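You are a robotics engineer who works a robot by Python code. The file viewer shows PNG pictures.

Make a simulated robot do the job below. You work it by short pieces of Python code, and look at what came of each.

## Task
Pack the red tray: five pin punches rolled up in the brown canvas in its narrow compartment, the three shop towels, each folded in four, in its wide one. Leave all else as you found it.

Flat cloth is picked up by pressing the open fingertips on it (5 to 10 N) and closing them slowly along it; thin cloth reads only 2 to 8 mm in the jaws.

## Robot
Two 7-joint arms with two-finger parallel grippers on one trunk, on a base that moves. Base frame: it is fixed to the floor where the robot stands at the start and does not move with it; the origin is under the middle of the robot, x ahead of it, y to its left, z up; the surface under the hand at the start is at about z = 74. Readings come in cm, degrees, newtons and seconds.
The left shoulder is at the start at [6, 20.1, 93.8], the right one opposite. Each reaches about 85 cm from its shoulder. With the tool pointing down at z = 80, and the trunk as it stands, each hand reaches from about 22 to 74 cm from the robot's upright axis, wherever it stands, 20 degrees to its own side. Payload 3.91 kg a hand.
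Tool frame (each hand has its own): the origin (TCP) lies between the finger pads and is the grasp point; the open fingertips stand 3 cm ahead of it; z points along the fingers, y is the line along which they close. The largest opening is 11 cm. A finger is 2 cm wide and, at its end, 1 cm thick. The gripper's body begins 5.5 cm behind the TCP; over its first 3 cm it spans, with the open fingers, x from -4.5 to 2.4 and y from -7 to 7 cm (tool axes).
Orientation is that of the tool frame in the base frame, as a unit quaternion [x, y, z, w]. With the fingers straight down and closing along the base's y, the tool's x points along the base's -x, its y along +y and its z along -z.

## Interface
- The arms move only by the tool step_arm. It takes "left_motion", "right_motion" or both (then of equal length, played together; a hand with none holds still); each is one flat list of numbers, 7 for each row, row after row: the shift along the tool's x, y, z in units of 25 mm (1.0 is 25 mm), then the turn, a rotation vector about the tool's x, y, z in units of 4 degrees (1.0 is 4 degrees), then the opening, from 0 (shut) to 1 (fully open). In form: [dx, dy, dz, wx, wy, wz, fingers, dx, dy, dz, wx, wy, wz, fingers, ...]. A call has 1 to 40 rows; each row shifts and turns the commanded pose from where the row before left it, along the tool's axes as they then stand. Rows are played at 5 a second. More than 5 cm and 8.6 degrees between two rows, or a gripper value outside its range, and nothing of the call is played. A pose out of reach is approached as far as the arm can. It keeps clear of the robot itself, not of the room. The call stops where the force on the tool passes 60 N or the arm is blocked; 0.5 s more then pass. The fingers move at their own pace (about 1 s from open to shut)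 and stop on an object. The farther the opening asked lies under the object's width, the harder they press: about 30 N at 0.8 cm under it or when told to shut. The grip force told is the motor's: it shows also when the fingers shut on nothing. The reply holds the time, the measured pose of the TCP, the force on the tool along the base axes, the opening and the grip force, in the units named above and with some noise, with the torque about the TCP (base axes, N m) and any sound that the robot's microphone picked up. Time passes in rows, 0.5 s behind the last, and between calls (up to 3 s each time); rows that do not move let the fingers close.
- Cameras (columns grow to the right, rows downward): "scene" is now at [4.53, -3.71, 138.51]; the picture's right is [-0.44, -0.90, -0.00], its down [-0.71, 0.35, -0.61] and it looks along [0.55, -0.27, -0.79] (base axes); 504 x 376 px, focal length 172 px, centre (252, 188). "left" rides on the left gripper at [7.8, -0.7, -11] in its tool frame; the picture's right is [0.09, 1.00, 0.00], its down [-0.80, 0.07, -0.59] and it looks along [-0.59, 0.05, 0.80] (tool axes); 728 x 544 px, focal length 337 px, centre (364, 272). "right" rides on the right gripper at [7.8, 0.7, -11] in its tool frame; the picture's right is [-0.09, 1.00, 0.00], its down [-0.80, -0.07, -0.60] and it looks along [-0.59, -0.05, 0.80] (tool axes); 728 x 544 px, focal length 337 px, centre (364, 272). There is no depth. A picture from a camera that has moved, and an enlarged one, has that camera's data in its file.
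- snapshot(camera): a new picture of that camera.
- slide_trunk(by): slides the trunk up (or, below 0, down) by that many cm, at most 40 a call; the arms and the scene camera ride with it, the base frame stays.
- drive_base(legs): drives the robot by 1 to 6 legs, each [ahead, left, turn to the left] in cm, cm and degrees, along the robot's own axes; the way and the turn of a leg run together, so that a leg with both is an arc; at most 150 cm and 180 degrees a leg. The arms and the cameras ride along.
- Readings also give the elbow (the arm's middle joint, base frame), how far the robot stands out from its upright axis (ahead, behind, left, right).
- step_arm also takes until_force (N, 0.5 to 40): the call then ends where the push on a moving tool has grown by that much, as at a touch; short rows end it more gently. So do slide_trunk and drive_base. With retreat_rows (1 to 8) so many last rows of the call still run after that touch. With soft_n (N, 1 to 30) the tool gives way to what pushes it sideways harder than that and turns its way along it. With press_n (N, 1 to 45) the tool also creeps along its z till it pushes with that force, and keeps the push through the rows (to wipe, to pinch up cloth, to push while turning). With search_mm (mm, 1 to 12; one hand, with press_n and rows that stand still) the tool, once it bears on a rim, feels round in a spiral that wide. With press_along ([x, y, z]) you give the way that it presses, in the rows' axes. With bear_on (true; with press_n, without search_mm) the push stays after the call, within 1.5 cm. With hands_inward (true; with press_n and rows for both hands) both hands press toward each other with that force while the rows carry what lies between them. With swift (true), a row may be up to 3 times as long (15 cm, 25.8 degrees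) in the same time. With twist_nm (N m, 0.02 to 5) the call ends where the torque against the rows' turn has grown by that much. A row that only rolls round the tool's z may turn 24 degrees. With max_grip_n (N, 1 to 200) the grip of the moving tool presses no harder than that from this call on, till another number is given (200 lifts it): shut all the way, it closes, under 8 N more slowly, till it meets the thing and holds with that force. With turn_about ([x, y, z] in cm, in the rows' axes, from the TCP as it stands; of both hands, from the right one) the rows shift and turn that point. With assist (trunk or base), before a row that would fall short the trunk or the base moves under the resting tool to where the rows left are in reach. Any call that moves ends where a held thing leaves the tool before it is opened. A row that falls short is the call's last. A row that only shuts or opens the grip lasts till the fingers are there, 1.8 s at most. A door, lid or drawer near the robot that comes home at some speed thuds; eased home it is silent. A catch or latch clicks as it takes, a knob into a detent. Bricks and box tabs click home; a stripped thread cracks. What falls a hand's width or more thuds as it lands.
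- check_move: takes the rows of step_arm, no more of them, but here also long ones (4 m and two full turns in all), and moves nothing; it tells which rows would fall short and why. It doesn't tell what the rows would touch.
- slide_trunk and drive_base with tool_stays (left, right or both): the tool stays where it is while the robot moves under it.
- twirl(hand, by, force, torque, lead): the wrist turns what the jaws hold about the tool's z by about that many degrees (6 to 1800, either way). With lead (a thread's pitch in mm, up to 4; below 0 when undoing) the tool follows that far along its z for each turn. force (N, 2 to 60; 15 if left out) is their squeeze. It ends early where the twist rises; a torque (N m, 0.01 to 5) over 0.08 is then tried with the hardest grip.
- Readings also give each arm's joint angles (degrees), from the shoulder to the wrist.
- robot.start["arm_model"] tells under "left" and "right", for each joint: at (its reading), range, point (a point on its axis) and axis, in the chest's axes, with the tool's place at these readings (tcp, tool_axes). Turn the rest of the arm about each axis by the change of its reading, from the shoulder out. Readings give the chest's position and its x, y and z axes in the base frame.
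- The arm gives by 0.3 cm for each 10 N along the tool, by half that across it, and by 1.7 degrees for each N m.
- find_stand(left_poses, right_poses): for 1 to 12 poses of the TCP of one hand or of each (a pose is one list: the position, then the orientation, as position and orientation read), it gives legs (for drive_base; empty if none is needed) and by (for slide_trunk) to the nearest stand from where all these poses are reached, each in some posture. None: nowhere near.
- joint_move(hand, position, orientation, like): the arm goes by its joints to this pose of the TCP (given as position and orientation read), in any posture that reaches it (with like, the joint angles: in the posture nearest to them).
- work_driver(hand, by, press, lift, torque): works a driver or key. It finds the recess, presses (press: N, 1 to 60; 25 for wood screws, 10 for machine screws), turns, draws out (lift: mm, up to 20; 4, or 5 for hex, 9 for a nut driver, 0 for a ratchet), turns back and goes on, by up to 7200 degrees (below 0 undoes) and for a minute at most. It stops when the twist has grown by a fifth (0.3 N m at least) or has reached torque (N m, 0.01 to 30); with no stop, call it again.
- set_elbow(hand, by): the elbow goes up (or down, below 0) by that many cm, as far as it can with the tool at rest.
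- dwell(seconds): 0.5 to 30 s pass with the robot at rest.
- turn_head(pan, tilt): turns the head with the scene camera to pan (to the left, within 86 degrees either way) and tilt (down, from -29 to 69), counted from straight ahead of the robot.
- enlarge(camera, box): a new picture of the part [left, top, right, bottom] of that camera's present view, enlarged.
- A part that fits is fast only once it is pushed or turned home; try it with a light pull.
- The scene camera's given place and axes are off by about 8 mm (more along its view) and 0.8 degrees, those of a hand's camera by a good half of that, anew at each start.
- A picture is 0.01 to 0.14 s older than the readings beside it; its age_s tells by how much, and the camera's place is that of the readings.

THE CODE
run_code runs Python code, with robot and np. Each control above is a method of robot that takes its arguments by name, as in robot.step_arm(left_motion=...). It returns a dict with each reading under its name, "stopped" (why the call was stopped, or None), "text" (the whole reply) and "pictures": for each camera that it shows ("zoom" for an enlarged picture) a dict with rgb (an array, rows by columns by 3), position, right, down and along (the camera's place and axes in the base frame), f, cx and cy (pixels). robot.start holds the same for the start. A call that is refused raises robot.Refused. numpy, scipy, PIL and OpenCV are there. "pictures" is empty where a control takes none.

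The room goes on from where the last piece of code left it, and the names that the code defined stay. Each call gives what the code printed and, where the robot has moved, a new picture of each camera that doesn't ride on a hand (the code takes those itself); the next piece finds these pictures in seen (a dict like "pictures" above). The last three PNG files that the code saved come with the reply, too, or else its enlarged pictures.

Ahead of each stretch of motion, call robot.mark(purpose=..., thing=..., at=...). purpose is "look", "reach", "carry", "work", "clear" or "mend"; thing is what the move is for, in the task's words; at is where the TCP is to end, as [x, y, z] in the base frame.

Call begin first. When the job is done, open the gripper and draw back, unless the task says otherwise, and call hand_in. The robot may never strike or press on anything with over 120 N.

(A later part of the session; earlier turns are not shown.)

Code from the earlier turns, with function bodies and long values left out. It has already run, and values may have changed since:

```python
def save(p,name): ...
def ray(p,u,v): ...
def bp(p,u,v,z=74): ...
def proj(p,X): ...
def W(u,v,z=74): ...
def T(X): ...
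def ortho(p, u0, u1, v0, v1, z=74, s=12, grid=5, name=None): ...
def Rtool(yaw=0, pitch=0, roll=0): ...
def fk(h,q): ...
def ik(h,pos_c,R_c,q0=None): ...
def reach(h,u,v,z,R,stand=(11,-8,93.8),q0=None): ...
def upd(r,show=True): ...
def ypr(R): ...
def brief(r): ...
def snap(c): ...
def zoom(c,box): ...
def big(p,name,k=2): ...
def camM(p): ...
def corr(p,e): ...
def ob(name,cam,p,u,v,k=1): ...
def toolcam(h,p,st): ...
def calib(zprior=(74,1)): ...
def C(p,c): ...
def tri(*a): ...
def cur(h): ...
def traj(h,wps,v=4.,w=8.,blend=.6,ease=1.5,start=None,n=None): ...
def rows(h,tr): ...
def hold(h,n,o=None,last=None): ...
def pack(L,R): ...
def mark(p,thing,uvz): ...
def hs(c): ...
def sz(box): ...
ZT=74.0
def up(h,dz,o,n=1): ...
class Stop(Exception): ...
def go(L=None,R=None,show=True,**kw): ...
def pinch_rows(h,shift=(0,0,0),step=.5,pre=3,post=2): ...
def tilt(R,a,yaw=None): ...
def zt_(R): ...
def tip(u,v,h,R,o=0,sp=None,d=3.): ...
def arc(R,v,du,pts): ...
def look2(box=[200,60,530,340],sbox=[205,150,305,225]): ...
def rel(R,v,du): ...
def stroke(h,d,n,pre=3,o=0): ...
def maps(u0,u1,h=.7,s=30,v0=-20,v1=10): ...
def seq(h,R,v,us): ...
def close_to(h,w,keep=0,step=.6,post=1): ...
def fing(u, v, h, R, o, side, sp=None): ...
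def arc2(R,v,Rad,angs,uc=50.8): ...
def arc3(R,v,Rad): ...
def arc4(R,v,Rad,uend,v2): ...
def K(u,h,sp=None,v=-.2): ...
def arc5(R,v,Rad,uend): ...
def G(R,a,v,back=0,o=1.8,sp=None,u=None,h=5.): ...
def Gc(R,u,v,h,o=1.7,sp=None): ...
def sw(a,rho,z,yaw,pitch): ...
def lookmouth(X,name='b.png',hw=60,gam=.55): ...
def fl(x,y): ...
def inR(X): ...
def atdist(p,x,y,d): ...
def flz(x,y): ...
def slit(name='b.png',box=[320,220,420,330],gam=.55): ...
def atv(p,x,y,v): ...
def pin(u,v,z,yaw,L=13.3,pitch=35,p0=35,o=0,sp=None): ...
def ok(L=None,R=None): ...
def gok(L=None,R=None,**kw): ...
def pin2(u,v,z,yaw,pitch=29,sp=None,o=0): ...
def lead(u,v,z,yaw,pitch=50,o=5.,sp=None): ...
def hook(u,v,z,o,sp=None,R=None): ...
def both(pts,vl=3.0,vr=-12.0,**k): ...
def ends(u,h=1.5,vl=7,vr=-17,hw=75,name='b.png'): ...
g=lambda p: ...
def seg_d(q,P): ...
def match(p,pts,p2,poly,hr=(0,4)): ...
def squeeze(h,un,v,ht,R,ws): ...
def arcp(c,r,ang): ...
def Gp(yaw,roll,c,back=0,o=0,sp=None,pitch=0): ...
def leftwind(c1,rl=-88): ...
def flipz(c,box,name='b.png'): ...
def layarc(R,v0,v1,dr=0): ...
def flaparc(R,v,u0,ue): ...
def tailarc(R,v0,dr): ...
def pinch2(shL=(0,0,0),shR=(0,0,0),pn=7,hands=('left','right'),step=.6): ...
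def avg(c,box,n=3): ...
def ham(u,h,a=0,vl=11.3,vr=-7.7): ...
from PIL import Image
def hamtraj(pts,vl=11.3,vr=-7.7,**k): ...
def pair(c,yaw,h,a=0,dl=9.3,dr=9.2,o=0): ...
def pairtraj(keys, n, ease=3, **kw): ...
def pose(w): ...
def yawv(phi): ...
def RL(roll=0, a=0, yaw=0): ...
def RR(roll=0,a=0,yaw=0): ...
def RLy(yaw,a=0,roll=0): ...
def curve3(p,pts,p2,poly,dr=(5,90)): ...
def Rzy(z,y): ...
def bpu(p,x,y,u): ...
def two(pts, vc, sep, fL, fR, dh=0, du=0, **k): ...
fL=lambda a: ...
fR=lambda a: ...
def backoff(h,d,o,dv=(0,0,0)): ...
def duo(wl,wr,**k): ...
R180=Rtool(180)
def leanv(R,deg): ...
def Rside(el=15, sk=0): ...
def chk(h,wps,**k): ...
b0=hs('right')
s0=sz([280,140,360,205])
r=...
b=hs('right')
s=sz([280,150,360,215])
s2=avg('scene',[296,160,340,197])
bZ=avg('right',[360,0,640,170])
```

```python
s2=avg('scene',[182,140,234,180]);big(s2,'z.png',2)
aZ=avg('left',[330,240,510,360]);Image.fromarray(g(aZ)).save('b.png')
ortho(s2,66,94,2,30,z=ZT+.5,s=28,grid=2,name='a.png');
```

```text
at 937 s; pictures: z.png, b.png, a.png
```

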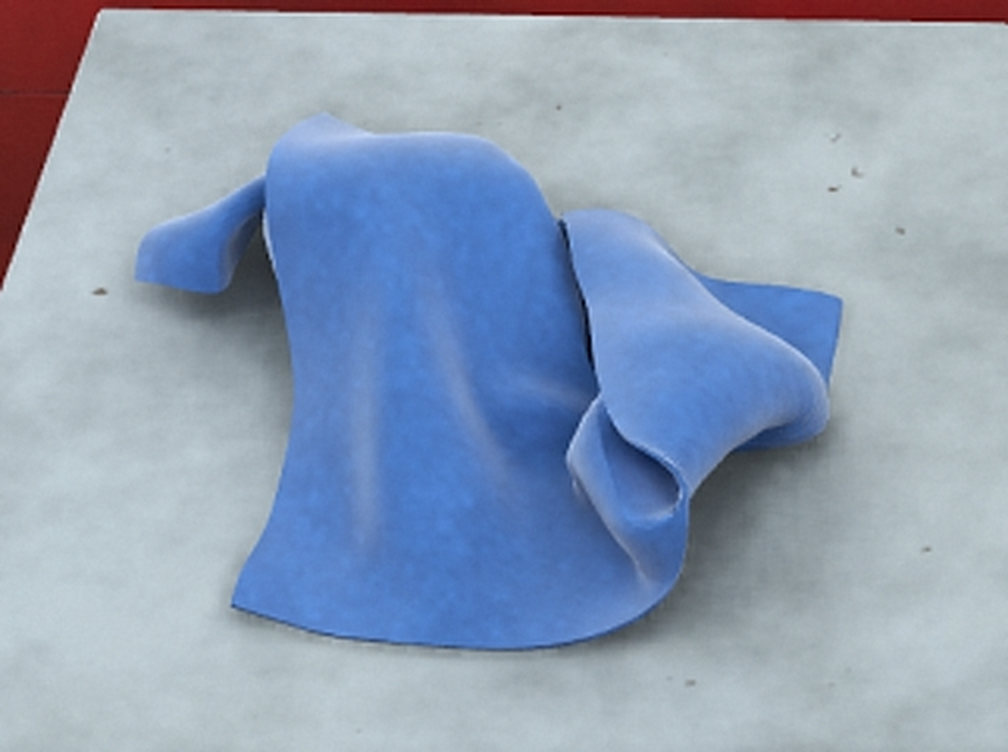

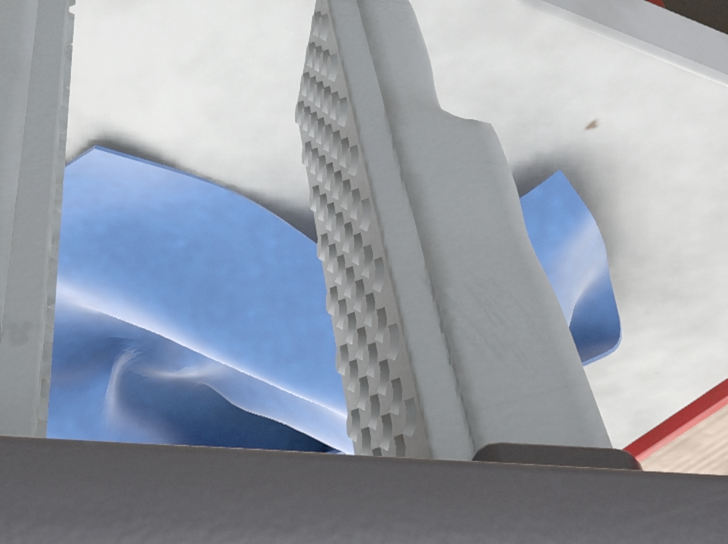

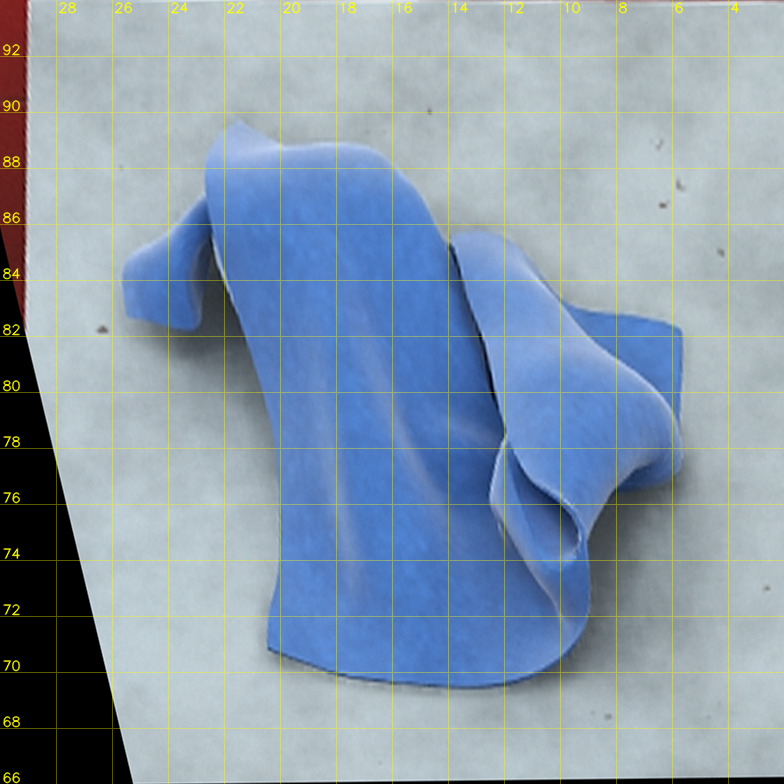

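```python
B1=np.array([70.9,20.4]);dg=yawv(-59);cB=B1+dg*2.05
mark('reach','blue shop towel',(cB[0],cB[1],77.2))
Rg=Rtool(31)
Lt,Rt=duo([tip(70,23,9,Rtool(5),2.8),tip(cB[0],cB[1],4,Rg,2.8)],[tip(56,-12,15,RR(45),4)],v=4,w=8)
r=gok(Lt,Rt)
a=hs('left');aZ=avg('left',[270,110,530,305]);Image.fromarray(np.hstack([g(a),g(aZ)])).save('b.png')
ortho(aZ,66,78,13,25,z=ZT+.15,s=45,grid=1,name='a.png');
```

```text
t=941.3 stop=None
 left: uvz=[71.98 18.7  81.  ] z=[ 0.    0.01 -1.  ] y=[-0.52  0.86  0.  ] F=[1.  0.7 0.3] w=2.76 g=0.0 q=[-2, 51, -10, 62, -14, 67, 32]
 right: uvz=[ 56.   -14.19  91.06] z=[ 0.    0.7  -0.71] y=[-1.  0. -0.] F=[-0.1  0.8 -1.3] w=3.96 g=0.0 q=[43, 46, 71, 103, -26, 52, -58] 
  ["left joints allow a turn about the tool's z of: [220.0, -170.0]", "right joints allow a turn about the tool's z of: [280.0, -140.0]"] chest z 93.75
at 941 s; pictures: scene, b.png, a.png
```

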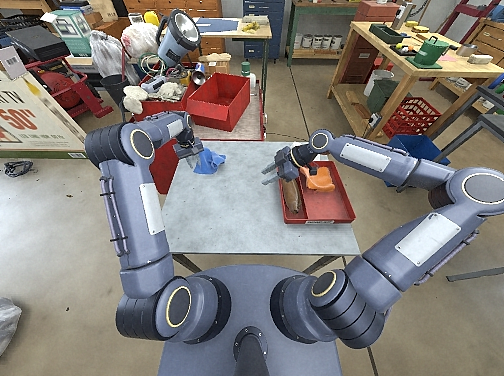

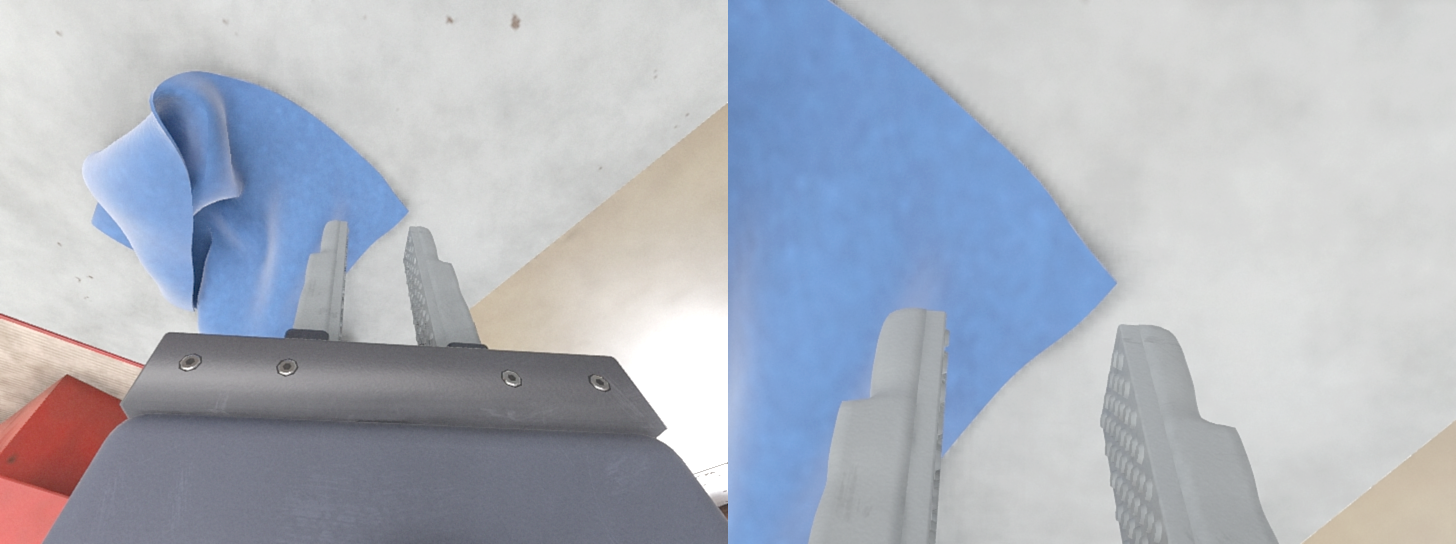

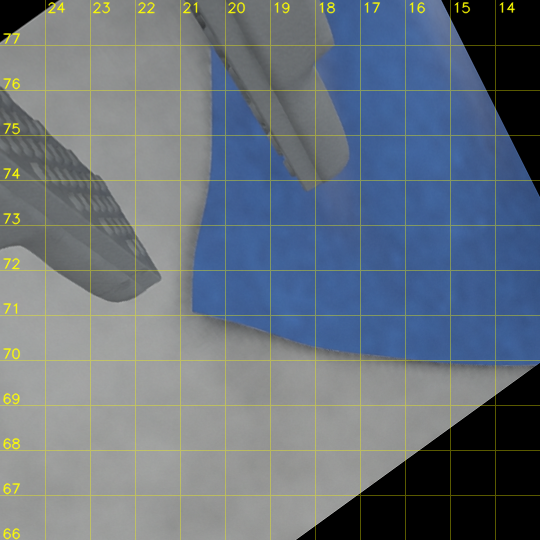

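```python
cB=np.array([71.08,20.68])+dg*2.05
r=gok(traj('left',[tip(cB[0],cB[1],1.5,Rg,2.8),tip(cB[0],cB[1],0.25,Rg,2.8,.7)],v=1.5),None,until_force=6,show=False)
r=pinch2((dg[0]*.4,dg[1]*.4,0),pn=6.5,hands=('left',))
a=hs('left');aZ=avg('left',[290,150,470,285]);Image.fromarray(np.hstack([g(a),g(aZ)])).save('b.png')
```

```text
{'left': (0.24, 30.5, array([72.38, 18.62, 77.18]))}
at 947 s; pictures: scene, b.png
```

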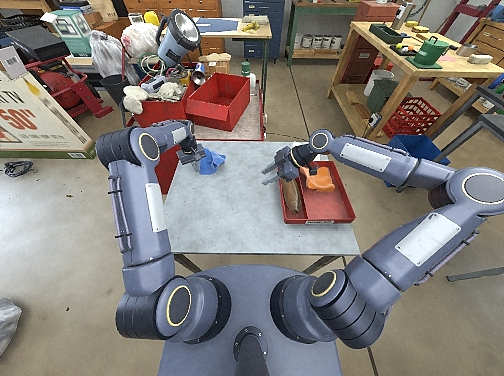

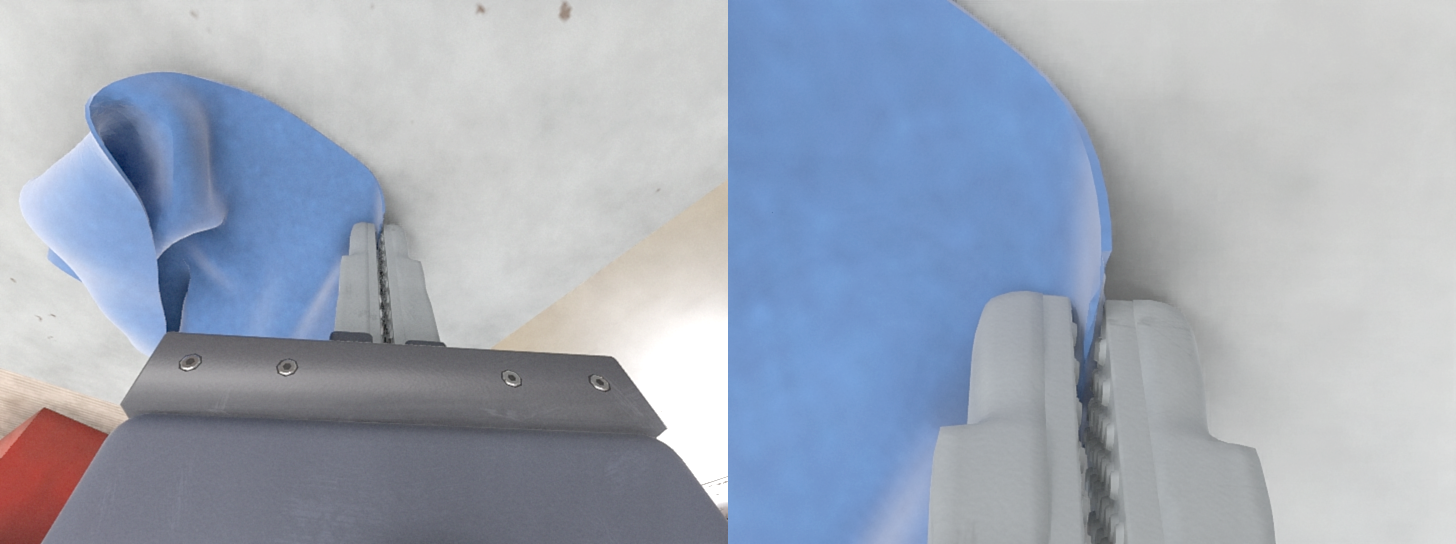

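```python
mark('carry','blue shop towel',(57,14,115))
Lt=traj('left',[tip(72,18.3,5,RLy(123,2),0,2),tip(68,16,20,RLy(140,12),0),tip(58,14,38.5,RLy(165,24),0)],v=3.2,blend=1.2,ease=2.5)
r=gok(Lt,None)
a=hs('left');b=hs('right');Image.fromarray(np.hstack([g(a),g(b)])).save('b.png');s=sz([140,85,270,215]);big(s,'z.png',2)
```

```text
t=951.3 stop=None
 left: uvz=[ 56.6   14.06 115.23] z=[ 0.41 -0.   -0.91] y=[-0.88  0.25 -0.4 ] F=[0.8 0.7 0.4] w=0.24 g=30.1 q=[-33, 4, -13, 77, -25, 81, 91]
 right: uvz=[ 56.   -14.19  91.06] z=[ 0.    0.7  -0.71] y=[-1.  0. -0.] F=[ 0.1  0.8 -1.4] w=3.96 g=0.1 q=[43, 47, 71, 102, -26, 52, -58] 
  ["left joints allow a turn about the tool's z of: [260.0, -80.0]"] chest z 93.75
at 952 s; pictures: scene, b.png, z.png
```

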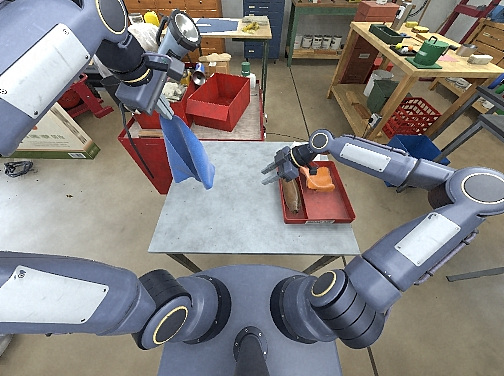

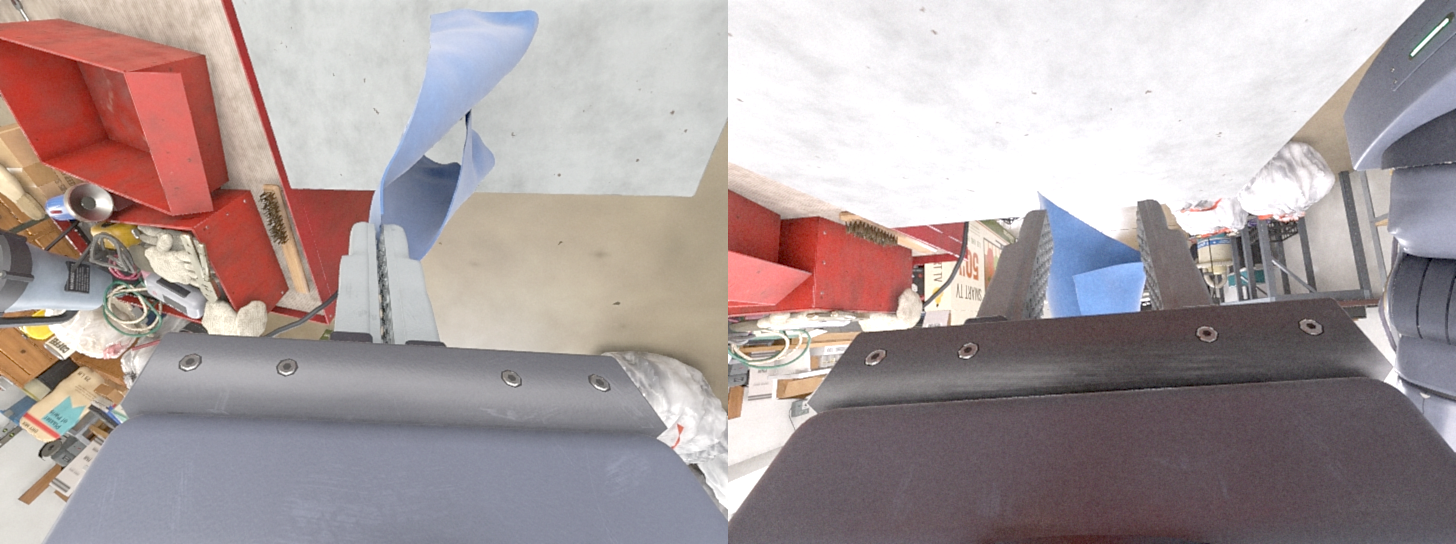

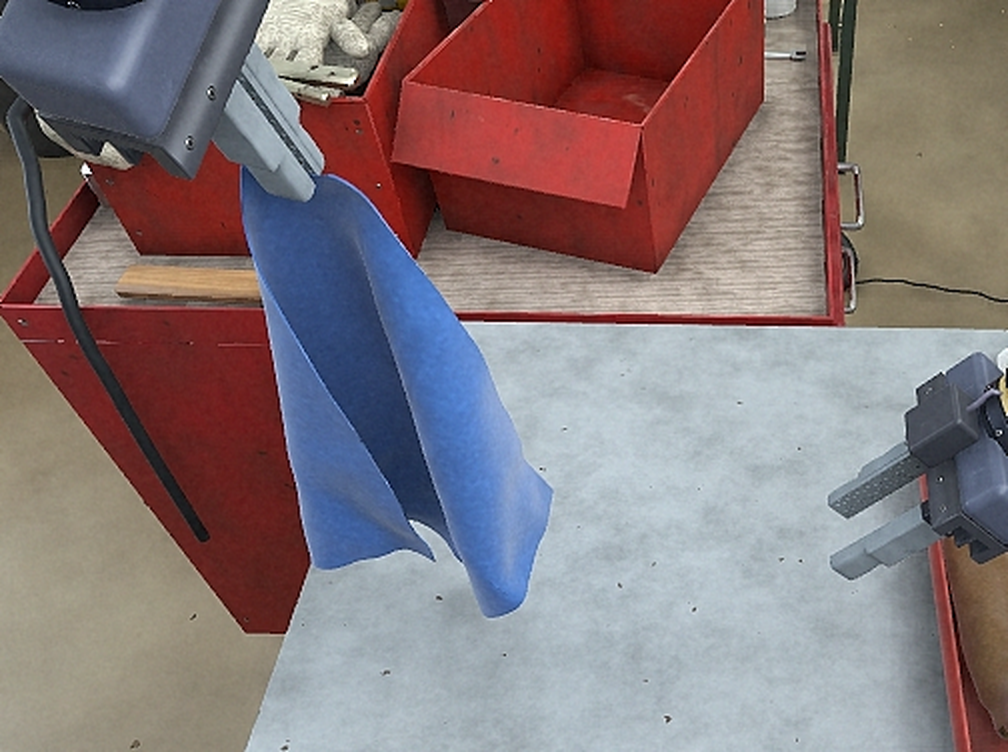

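```python
aZ=avg('left',[380,0,580,150]);bZ=avg('right',[290,185,470,320]);s2=avg('scene',[185,150,235,202])
Image.fromarray(np.hstack([g(aZ),g(bZ)])).save('b.png');big(s2,'z.png',2)
```

```text
at 957 s; pictures: b.png, z.png
```

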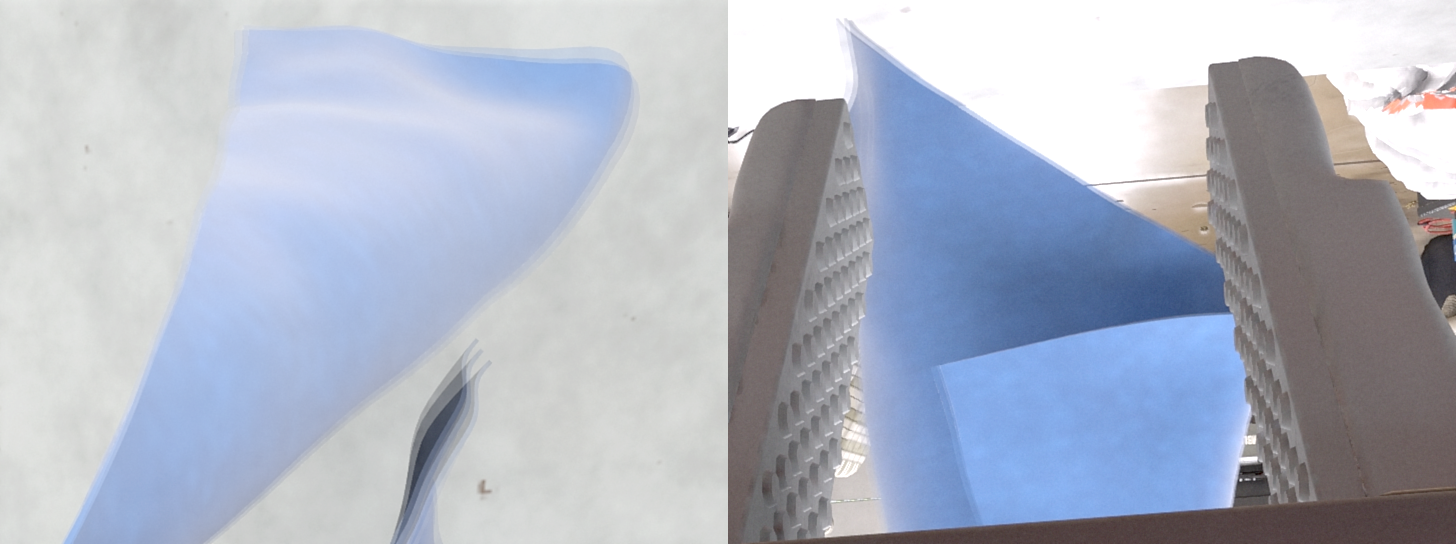

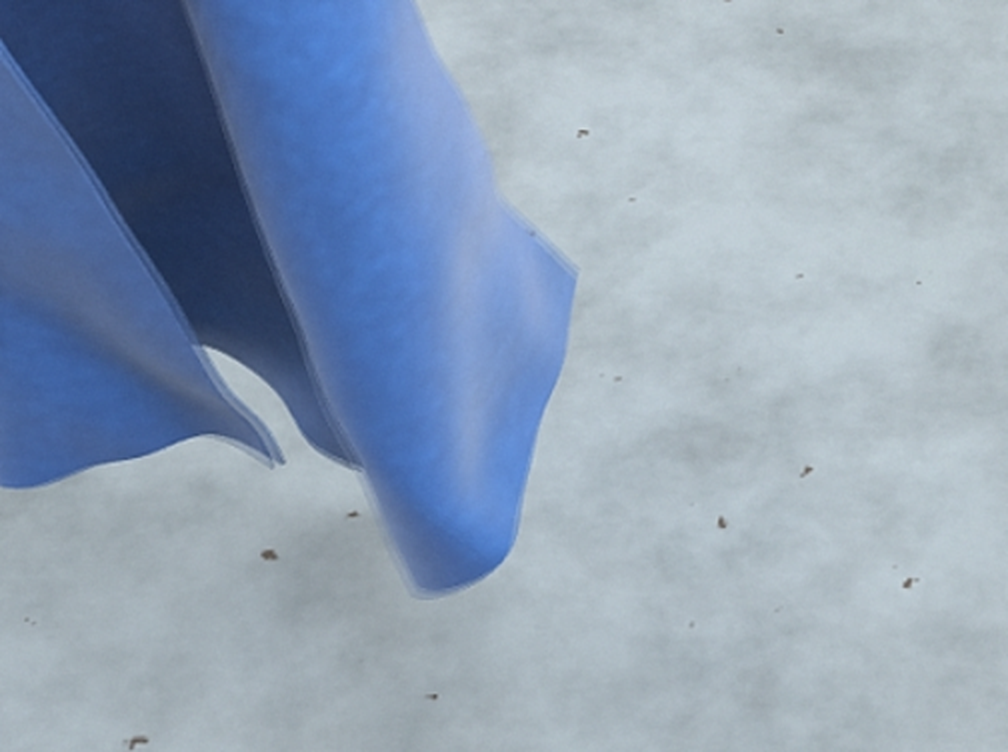

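```python
print(tri((aZ,246,29),(bZ,938-728,366),(s2,577/2,273/2)))
e2=curve3(bZ,[(214,400),(225,450),(243,510)],s2,np.array([(577,273),(540,238),(500,195),(490,150),(470,105),(420,10)])/2)
e3=curve3(bZ,[(260,353),(320,339),(400,321),(480,314)],aZ,[(246,29),(360,28),(430,48),(600,55),(630,70)])
```

```text
(array([59.55,  5.94, 89.07]), np.float64(0.46))
(214, 400) [59.4   6.   89.66] 3.1
(225, 450) [59.25  6.34 90.89] 0.0
(243, 510) [58.95  6.83 92.4 ] 0.1
(260, 353) [58.18  6.05 88.56] 0.8
(320, 339) [56.66  6.35 88.29] 1.0
(400, 321) [54.6   7.07 87.87] 0.4
(480, 314) [52.51  7.51 87.79] 0.5
at 957 s; pictures: none, as the robot has not moved
```

```python
mark('reach','blue shop towel',(54,8,90))
zd=np.array([-.15,.96,-.22]);Rk=Rzy(zd,[-1,0,0])
Lt,Rt=duo([tip(60.5,14,38.5,RLy(92,24),0)],[tip(55.5,0,17.5,Rk,4.2)],v=3,w=6,ease=3)
r=gok(Lt,Rt,show=False)
def settle(n=12):
    for i in range(n): robot.snapshot(camera='left')
settle(4)
a=hs('left');b=hs('right');Image.fromarray(np.hstack([g(a),g(b)])).save('b.png');s=sz([165,125,255,215]);big(s,'z.png',2);brief(r)
```

```text
t=960.6 stop=None
 left: uvz=[ 59.22  13.99 115.25] z=[ 0.41  0.   -0.91] y=[-0.03  1.   -0.01] F=[1.1 0.8 0.3] w=0.24 g=30.4 q=[-27, 9, -9, 72, -24, 82, 16]
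 right: uvz=[55.95 -2.82 92.16] z=[-0.15  0.96 -0.22] y=[-0.99 -0.15  0.03] F=[-0.   0.8 -1.4] w=4.28 g=0.1 q=[37, 75, 77, 99, -18, 42, -70] 
  ["left joints allow a turn about the tool's z of: [190.0, -160.0]", "right joints allow a turn about the tool's z of: [300.0, -130.0]"] chest z 93.75
at 962 s; pictures: scene, b.png, z.png
```

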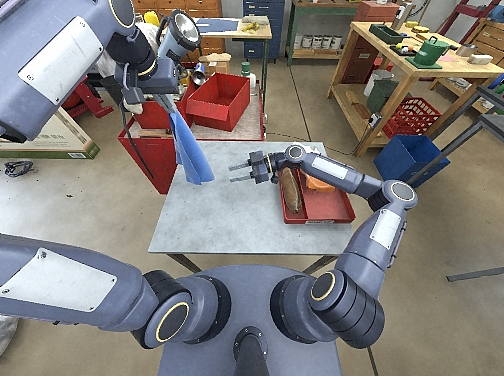

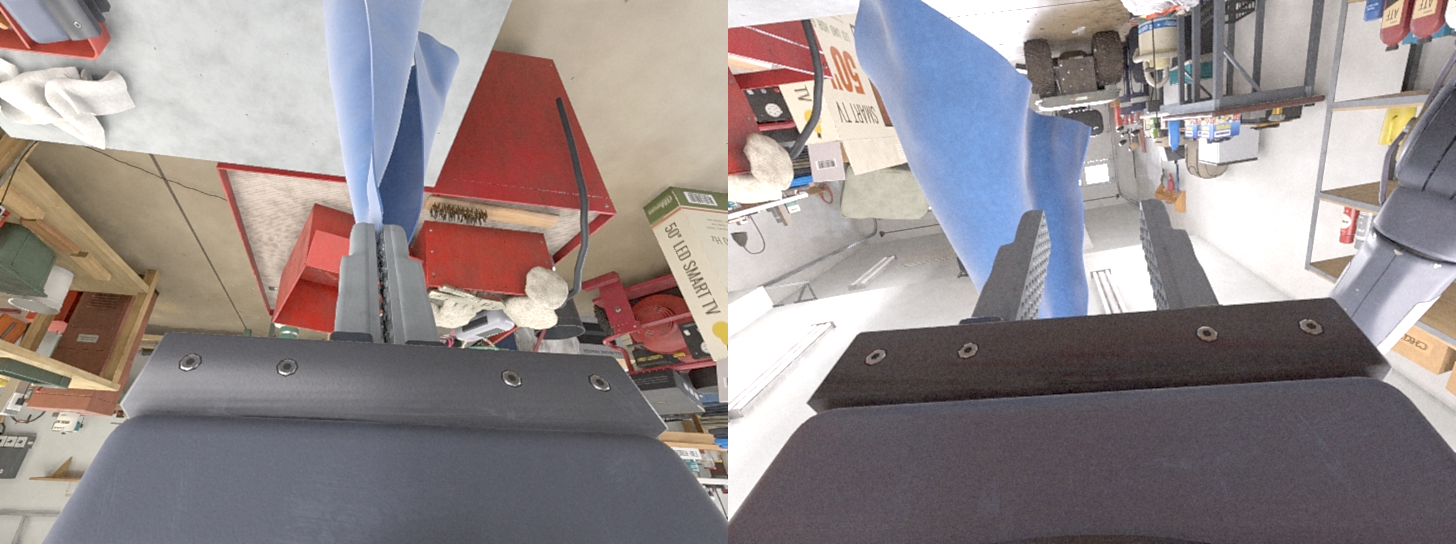

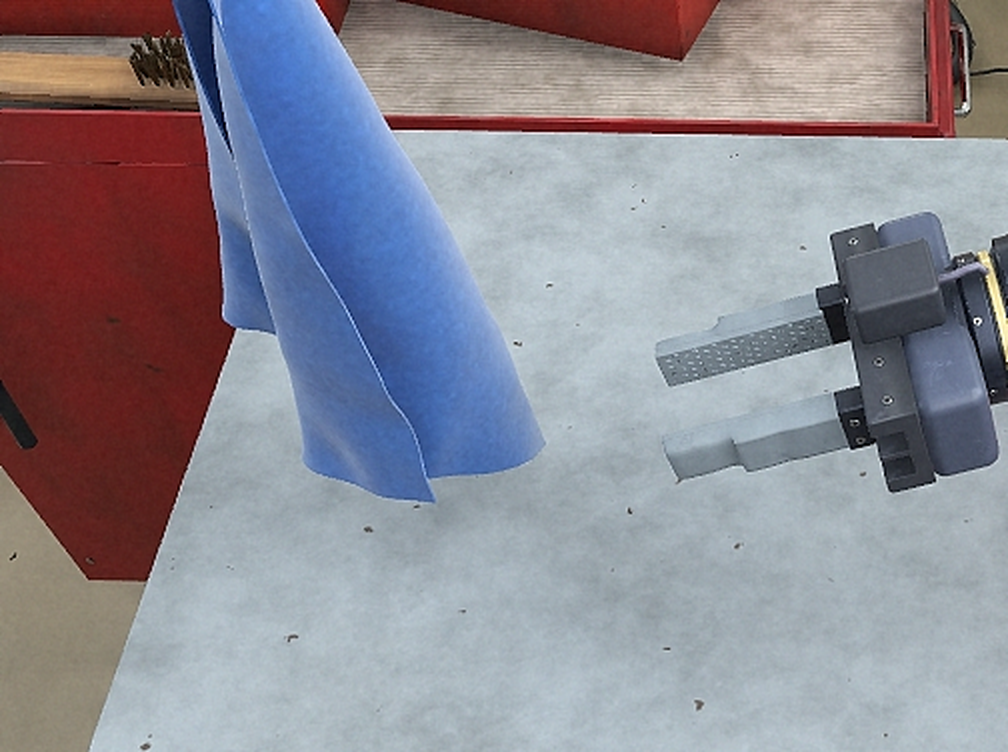

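```python
settle(6)
bZ=avg('right',[270,70,440,200]);s2=avg('scene',[182,155,222,192]);bZ2=avg('right',[270,70,440,200])
Image.fromarray(np.hstack([g(bZ),g(bZ2)])).save('b.png');big(s2,'z.png',2)
```

```text
at 962 s; pictures: b.png, z.png
```

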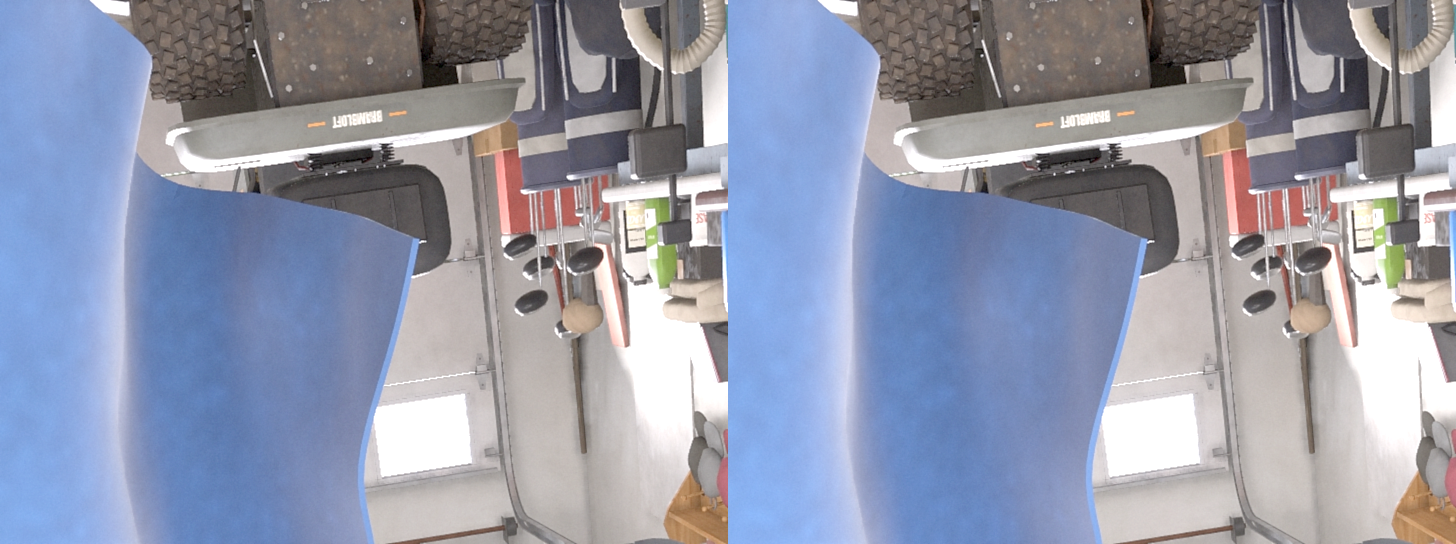

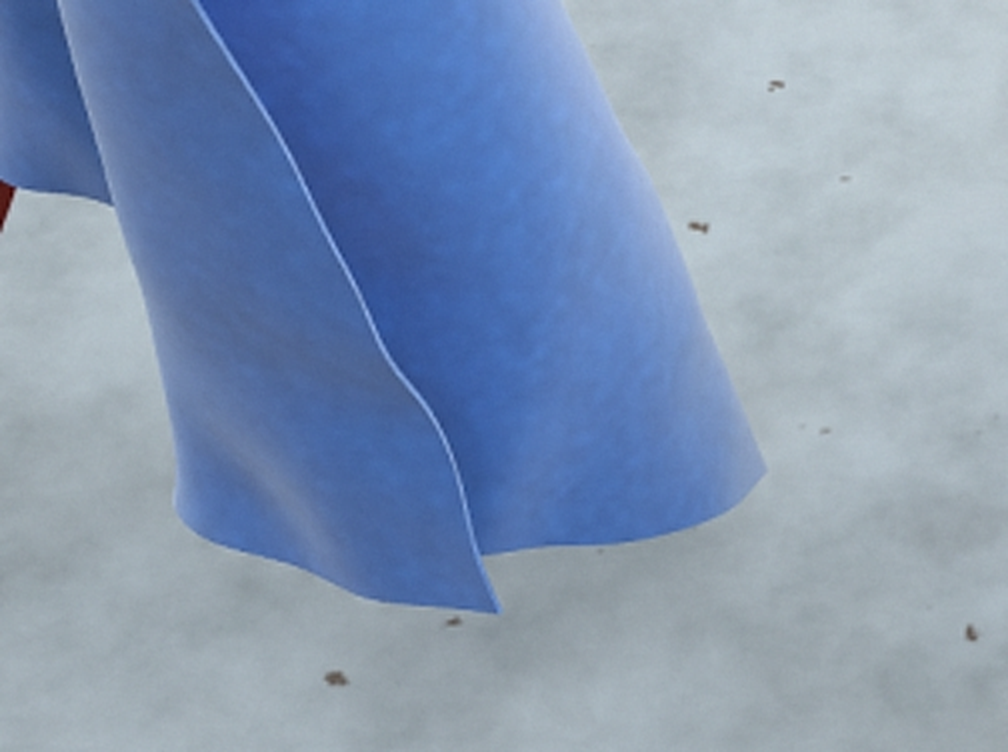

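```python
print(tri((bZ,416,240),(s2,499/2,612/2)))
e2=curve3(bZ,[(405,290),(385,370),(365,440),(361,490),(370,540)],s2,np.array([(499,612),(478,550),(462,490),(445,440),(425,405),(395,368),(365,310),(310,200)])/2)
e3=curve3(bZ,[(380,224),(350,213),(300,202),(250,194),(190,186)],s2,np.array([(499,612),(430,605),(365,598),(300,566),(210,543),(180,515)])/2)
```

```text
(array([53.43, 10.42, 87.63]), np.float64(0.03))
(405, 290) [53.69 10.51 88.38] 0.2
(385, 370) [54.19 10.65 89.65] 0.0
(365, 440) [54.7  10.81 90.81] 0.3
(361, 490) [54.88 11.01 91.71] 0.0
(370, 540) [54.83 11.23 92.69] 0.0
(380, 224) [53.84 11.65 87.29] 0.0
(350, 213) [54.2  13.13 87.04] 0.1
(300, 202) [55.01 14.32 86.72] 0.2
(250, 194) [55.86 16.36 86.41] 0.0
(190, 186) [57.03 17.42 86.07] 4.6
at 962 s; pictures: none, as the robot has not moved
```

```python
zd=np.array([.08,.975,-.2]);zd/=np.linalg.norm(zd);Rk=Rzy(zd,[-.95,.13,.25])
cc=np.array([54.05,11.45,88.35]);ft=cc+.95*zd
Rt=traj('right',[(ft-8*zd,Rk,4.0),(ft-3*zd,Rk,4.0,1.4)],v=2.4,w=7)
r=gok(None,Rt,show=False)
bZ=avg('right',[270,110,500,285]);s2=avg('scene',[185,155,245,200])
p,R=cur('right');r=go(None,[(p,R,0)],show=False);r=go(None,hold('right',1,0),show=False);print(r['right_gripper_width'],r['right_grip_force'])
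bZ2=avg('right',[270,110,500,285]);Image.fromarray(np.hstack([g(bZ),g(bZ2)])).save('b.png');big(s2,'z.png',1.6)
```

```text
0.2 30.1
at 966 s; pictures: scene, b.png, z.png
```

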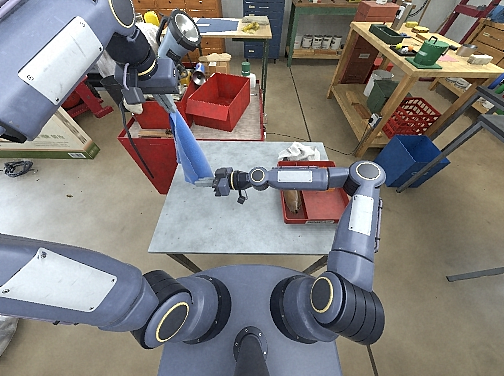

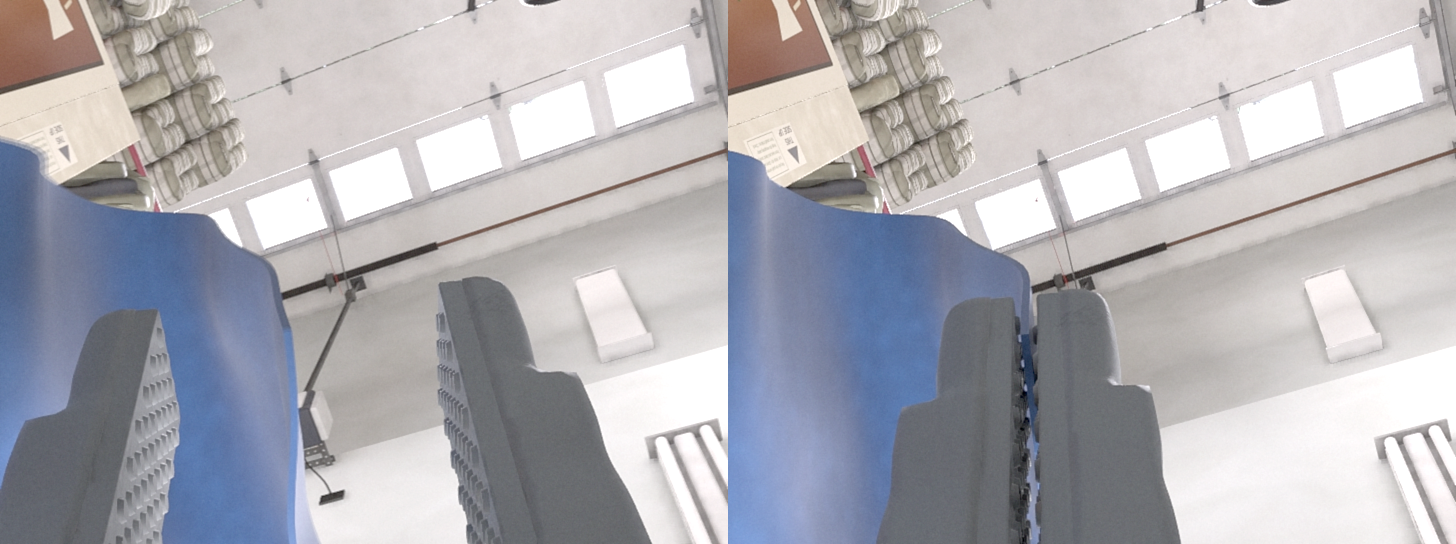

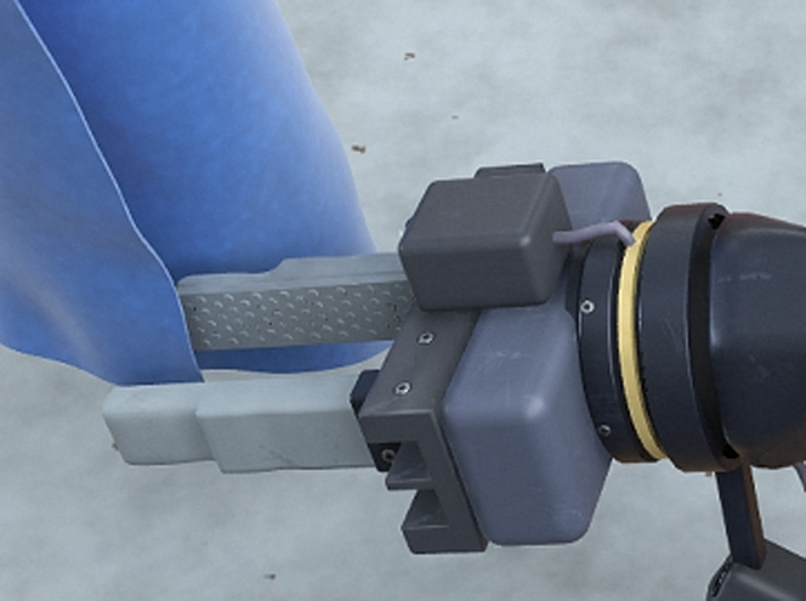

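```python
mark('work','blue shop towel',(59,5,107))
wl=[tip(60.5,20,36,RLy(125,18,15),0),tip(60.5,26,33,RLy(155,12,32),0),tip(60.5,29.8,30.5,RLy(178,8,45),0)]
wr=[tip(56,8.5,15.5,RR(58,3),0),tip(58.5,5.5,21.5,RR(30,10),0),tip(60.5,5.0,30.3,RR(3,18),0)]
Lt,Rt=duo(wl,wr,v=2.5,w=7.5,blend=1,ease=2)
def tips(t): return np.array([p+3*zt_(R) for p,R,o in t])
print(np.linalg.norm(tips(Lt)-tips(Rt),axis=1).round(1),ok(Lt,Rt))
```

```text
[25.1 24.6 24.1 23.8 23.5 23.2 22.9 22.6 22.5 22.6 22.7 22.9 23.2 23.9
 24.5 24.8] True
at 966 s; pictures: scene
```

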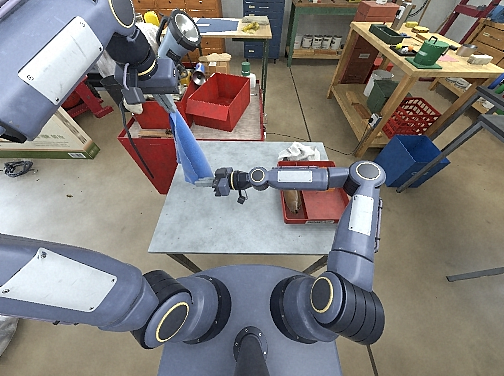

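```python
r=gok(Lt,Rt)
a=hs('left');b=hs('right');Image.fromarray(np.hstack([g(a),g(b)])).save('b.png');s=sz([115,105,245,215]);big(s,'z.png',2)
```

```text
t=969.5 stop=None
 left: uvz=[ 60.22  32.1  106.53] z=[ 0.09 -0.71 -0.7 ] y=[-0.99  0.02 -0.16] F=[1.  0.9 0.8] w=0.24 g=30.4 q=[18, 31, -23, 45, 39, 114, 58]
 right: uvz=[ 59.63   4.88 107.18] z=[ 0.31  0.05 -0.95] y=[-0.95  0.   -0.31] F=[-0.1  1.  -1.6] w=0.2 g=29.9 q=[-37, 47, 26, 52, -43, 89, -34] 
  ["left joints allow a turn about the tool's z of: [240.0, -110.0]", "right joints allow a turn about the tool's z of: [220.0, -140.0]"] chest z 93.75
at 971 s; pictures: scene, b.png, z.png
```

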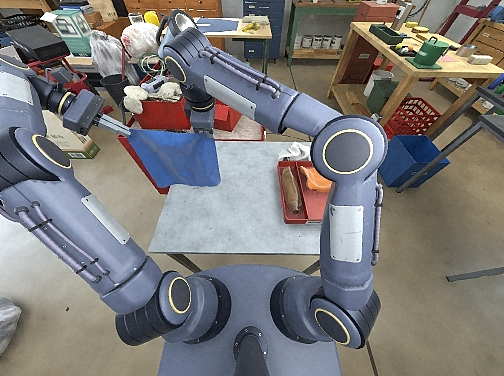

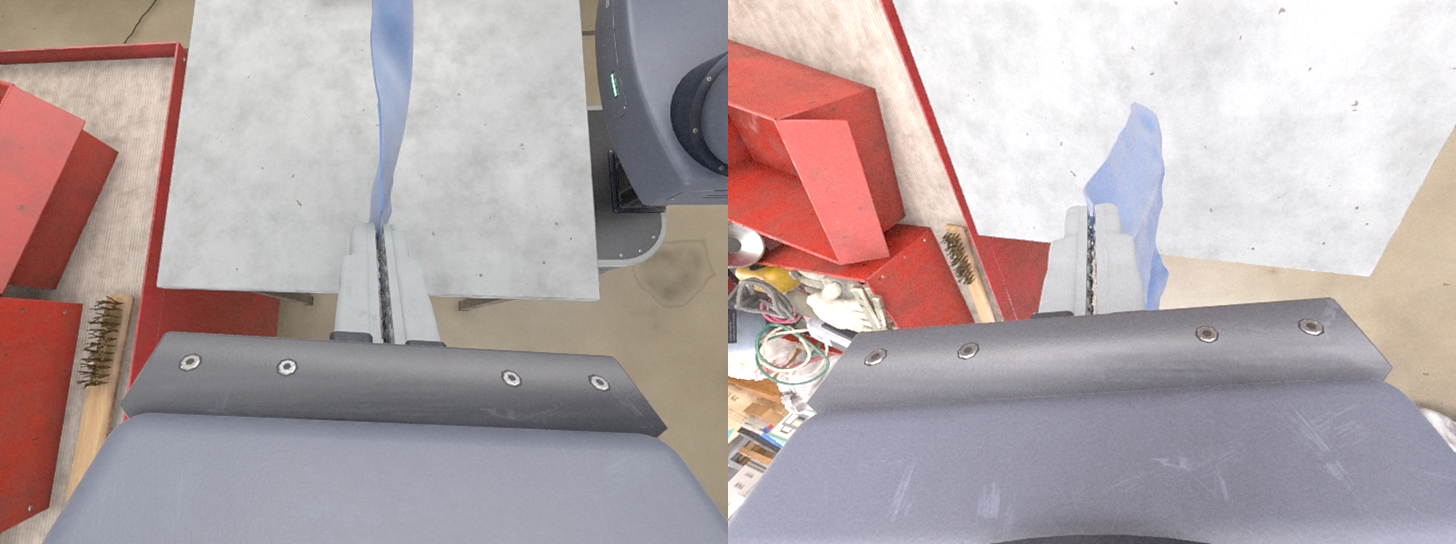

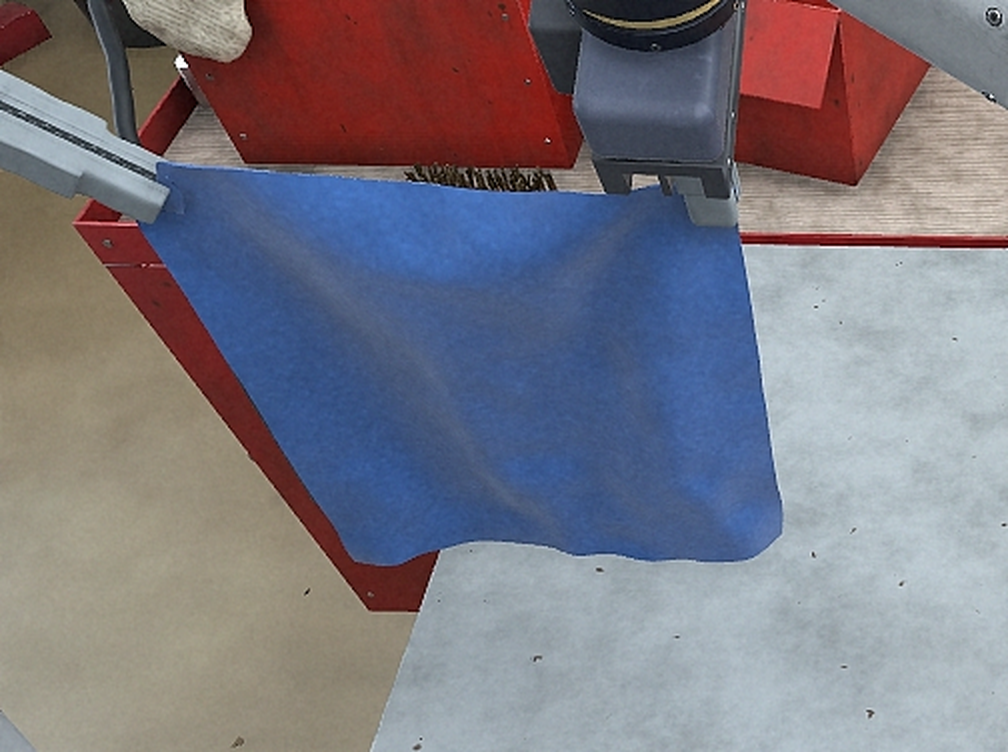

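```python
fL=lambda a:RLy(178,a,45);fR=lambda a:RR(3,a)
mark('work','blue shop towel',(40,5,88))
Lt,Rt=two([(61.3,27,12,17.4),(53,19,14,17.4),(41,11,15,17.4)],17.4,25.2,fL,fR,dh=0.0,v=2.2,blend=.9,ease=2)
r=gok(Lt,Rt)
a=hs('left');b=hs('right');Image.fromarray(np.hstack([g(a),g(b)])).save('b.png');s=sz([130,160,240,242]);big(s,'z.png',2)
ortho(s,42,70,-2,36,z=ZT+.1,s=24,grid=2,name='a.png');
```

```text
t=974.7 stop=None
 left: uvz=[40.52 32.1  87.  ] z=[ 0.18 -0.7  -0.69] y=[-0.96  0.03 -0.28] F=[1.3 1.  0.9] w=0.24 g=30.3 q=[31, 15, -30, 104, 29, 82, 10]
 right: uvz=[40.19  4.65 87.86] z=[ 0.26  0.06 -0.96] y=[-0.97 -0.   -0.26] F=[-0.3  1.2 -1.4] w=0.2 g=30.0 q=[-42, 39, 27, 107, -46, 56, 4] 
  ["left joints allow a turn about the tool's z of: [190.0, -190.0]", "right joints allow a turn about the tool's z of: [210.0, -190.0]"] chest z 93.71
at 975 s; pictures: scene, b.png, z.png, a.png
```

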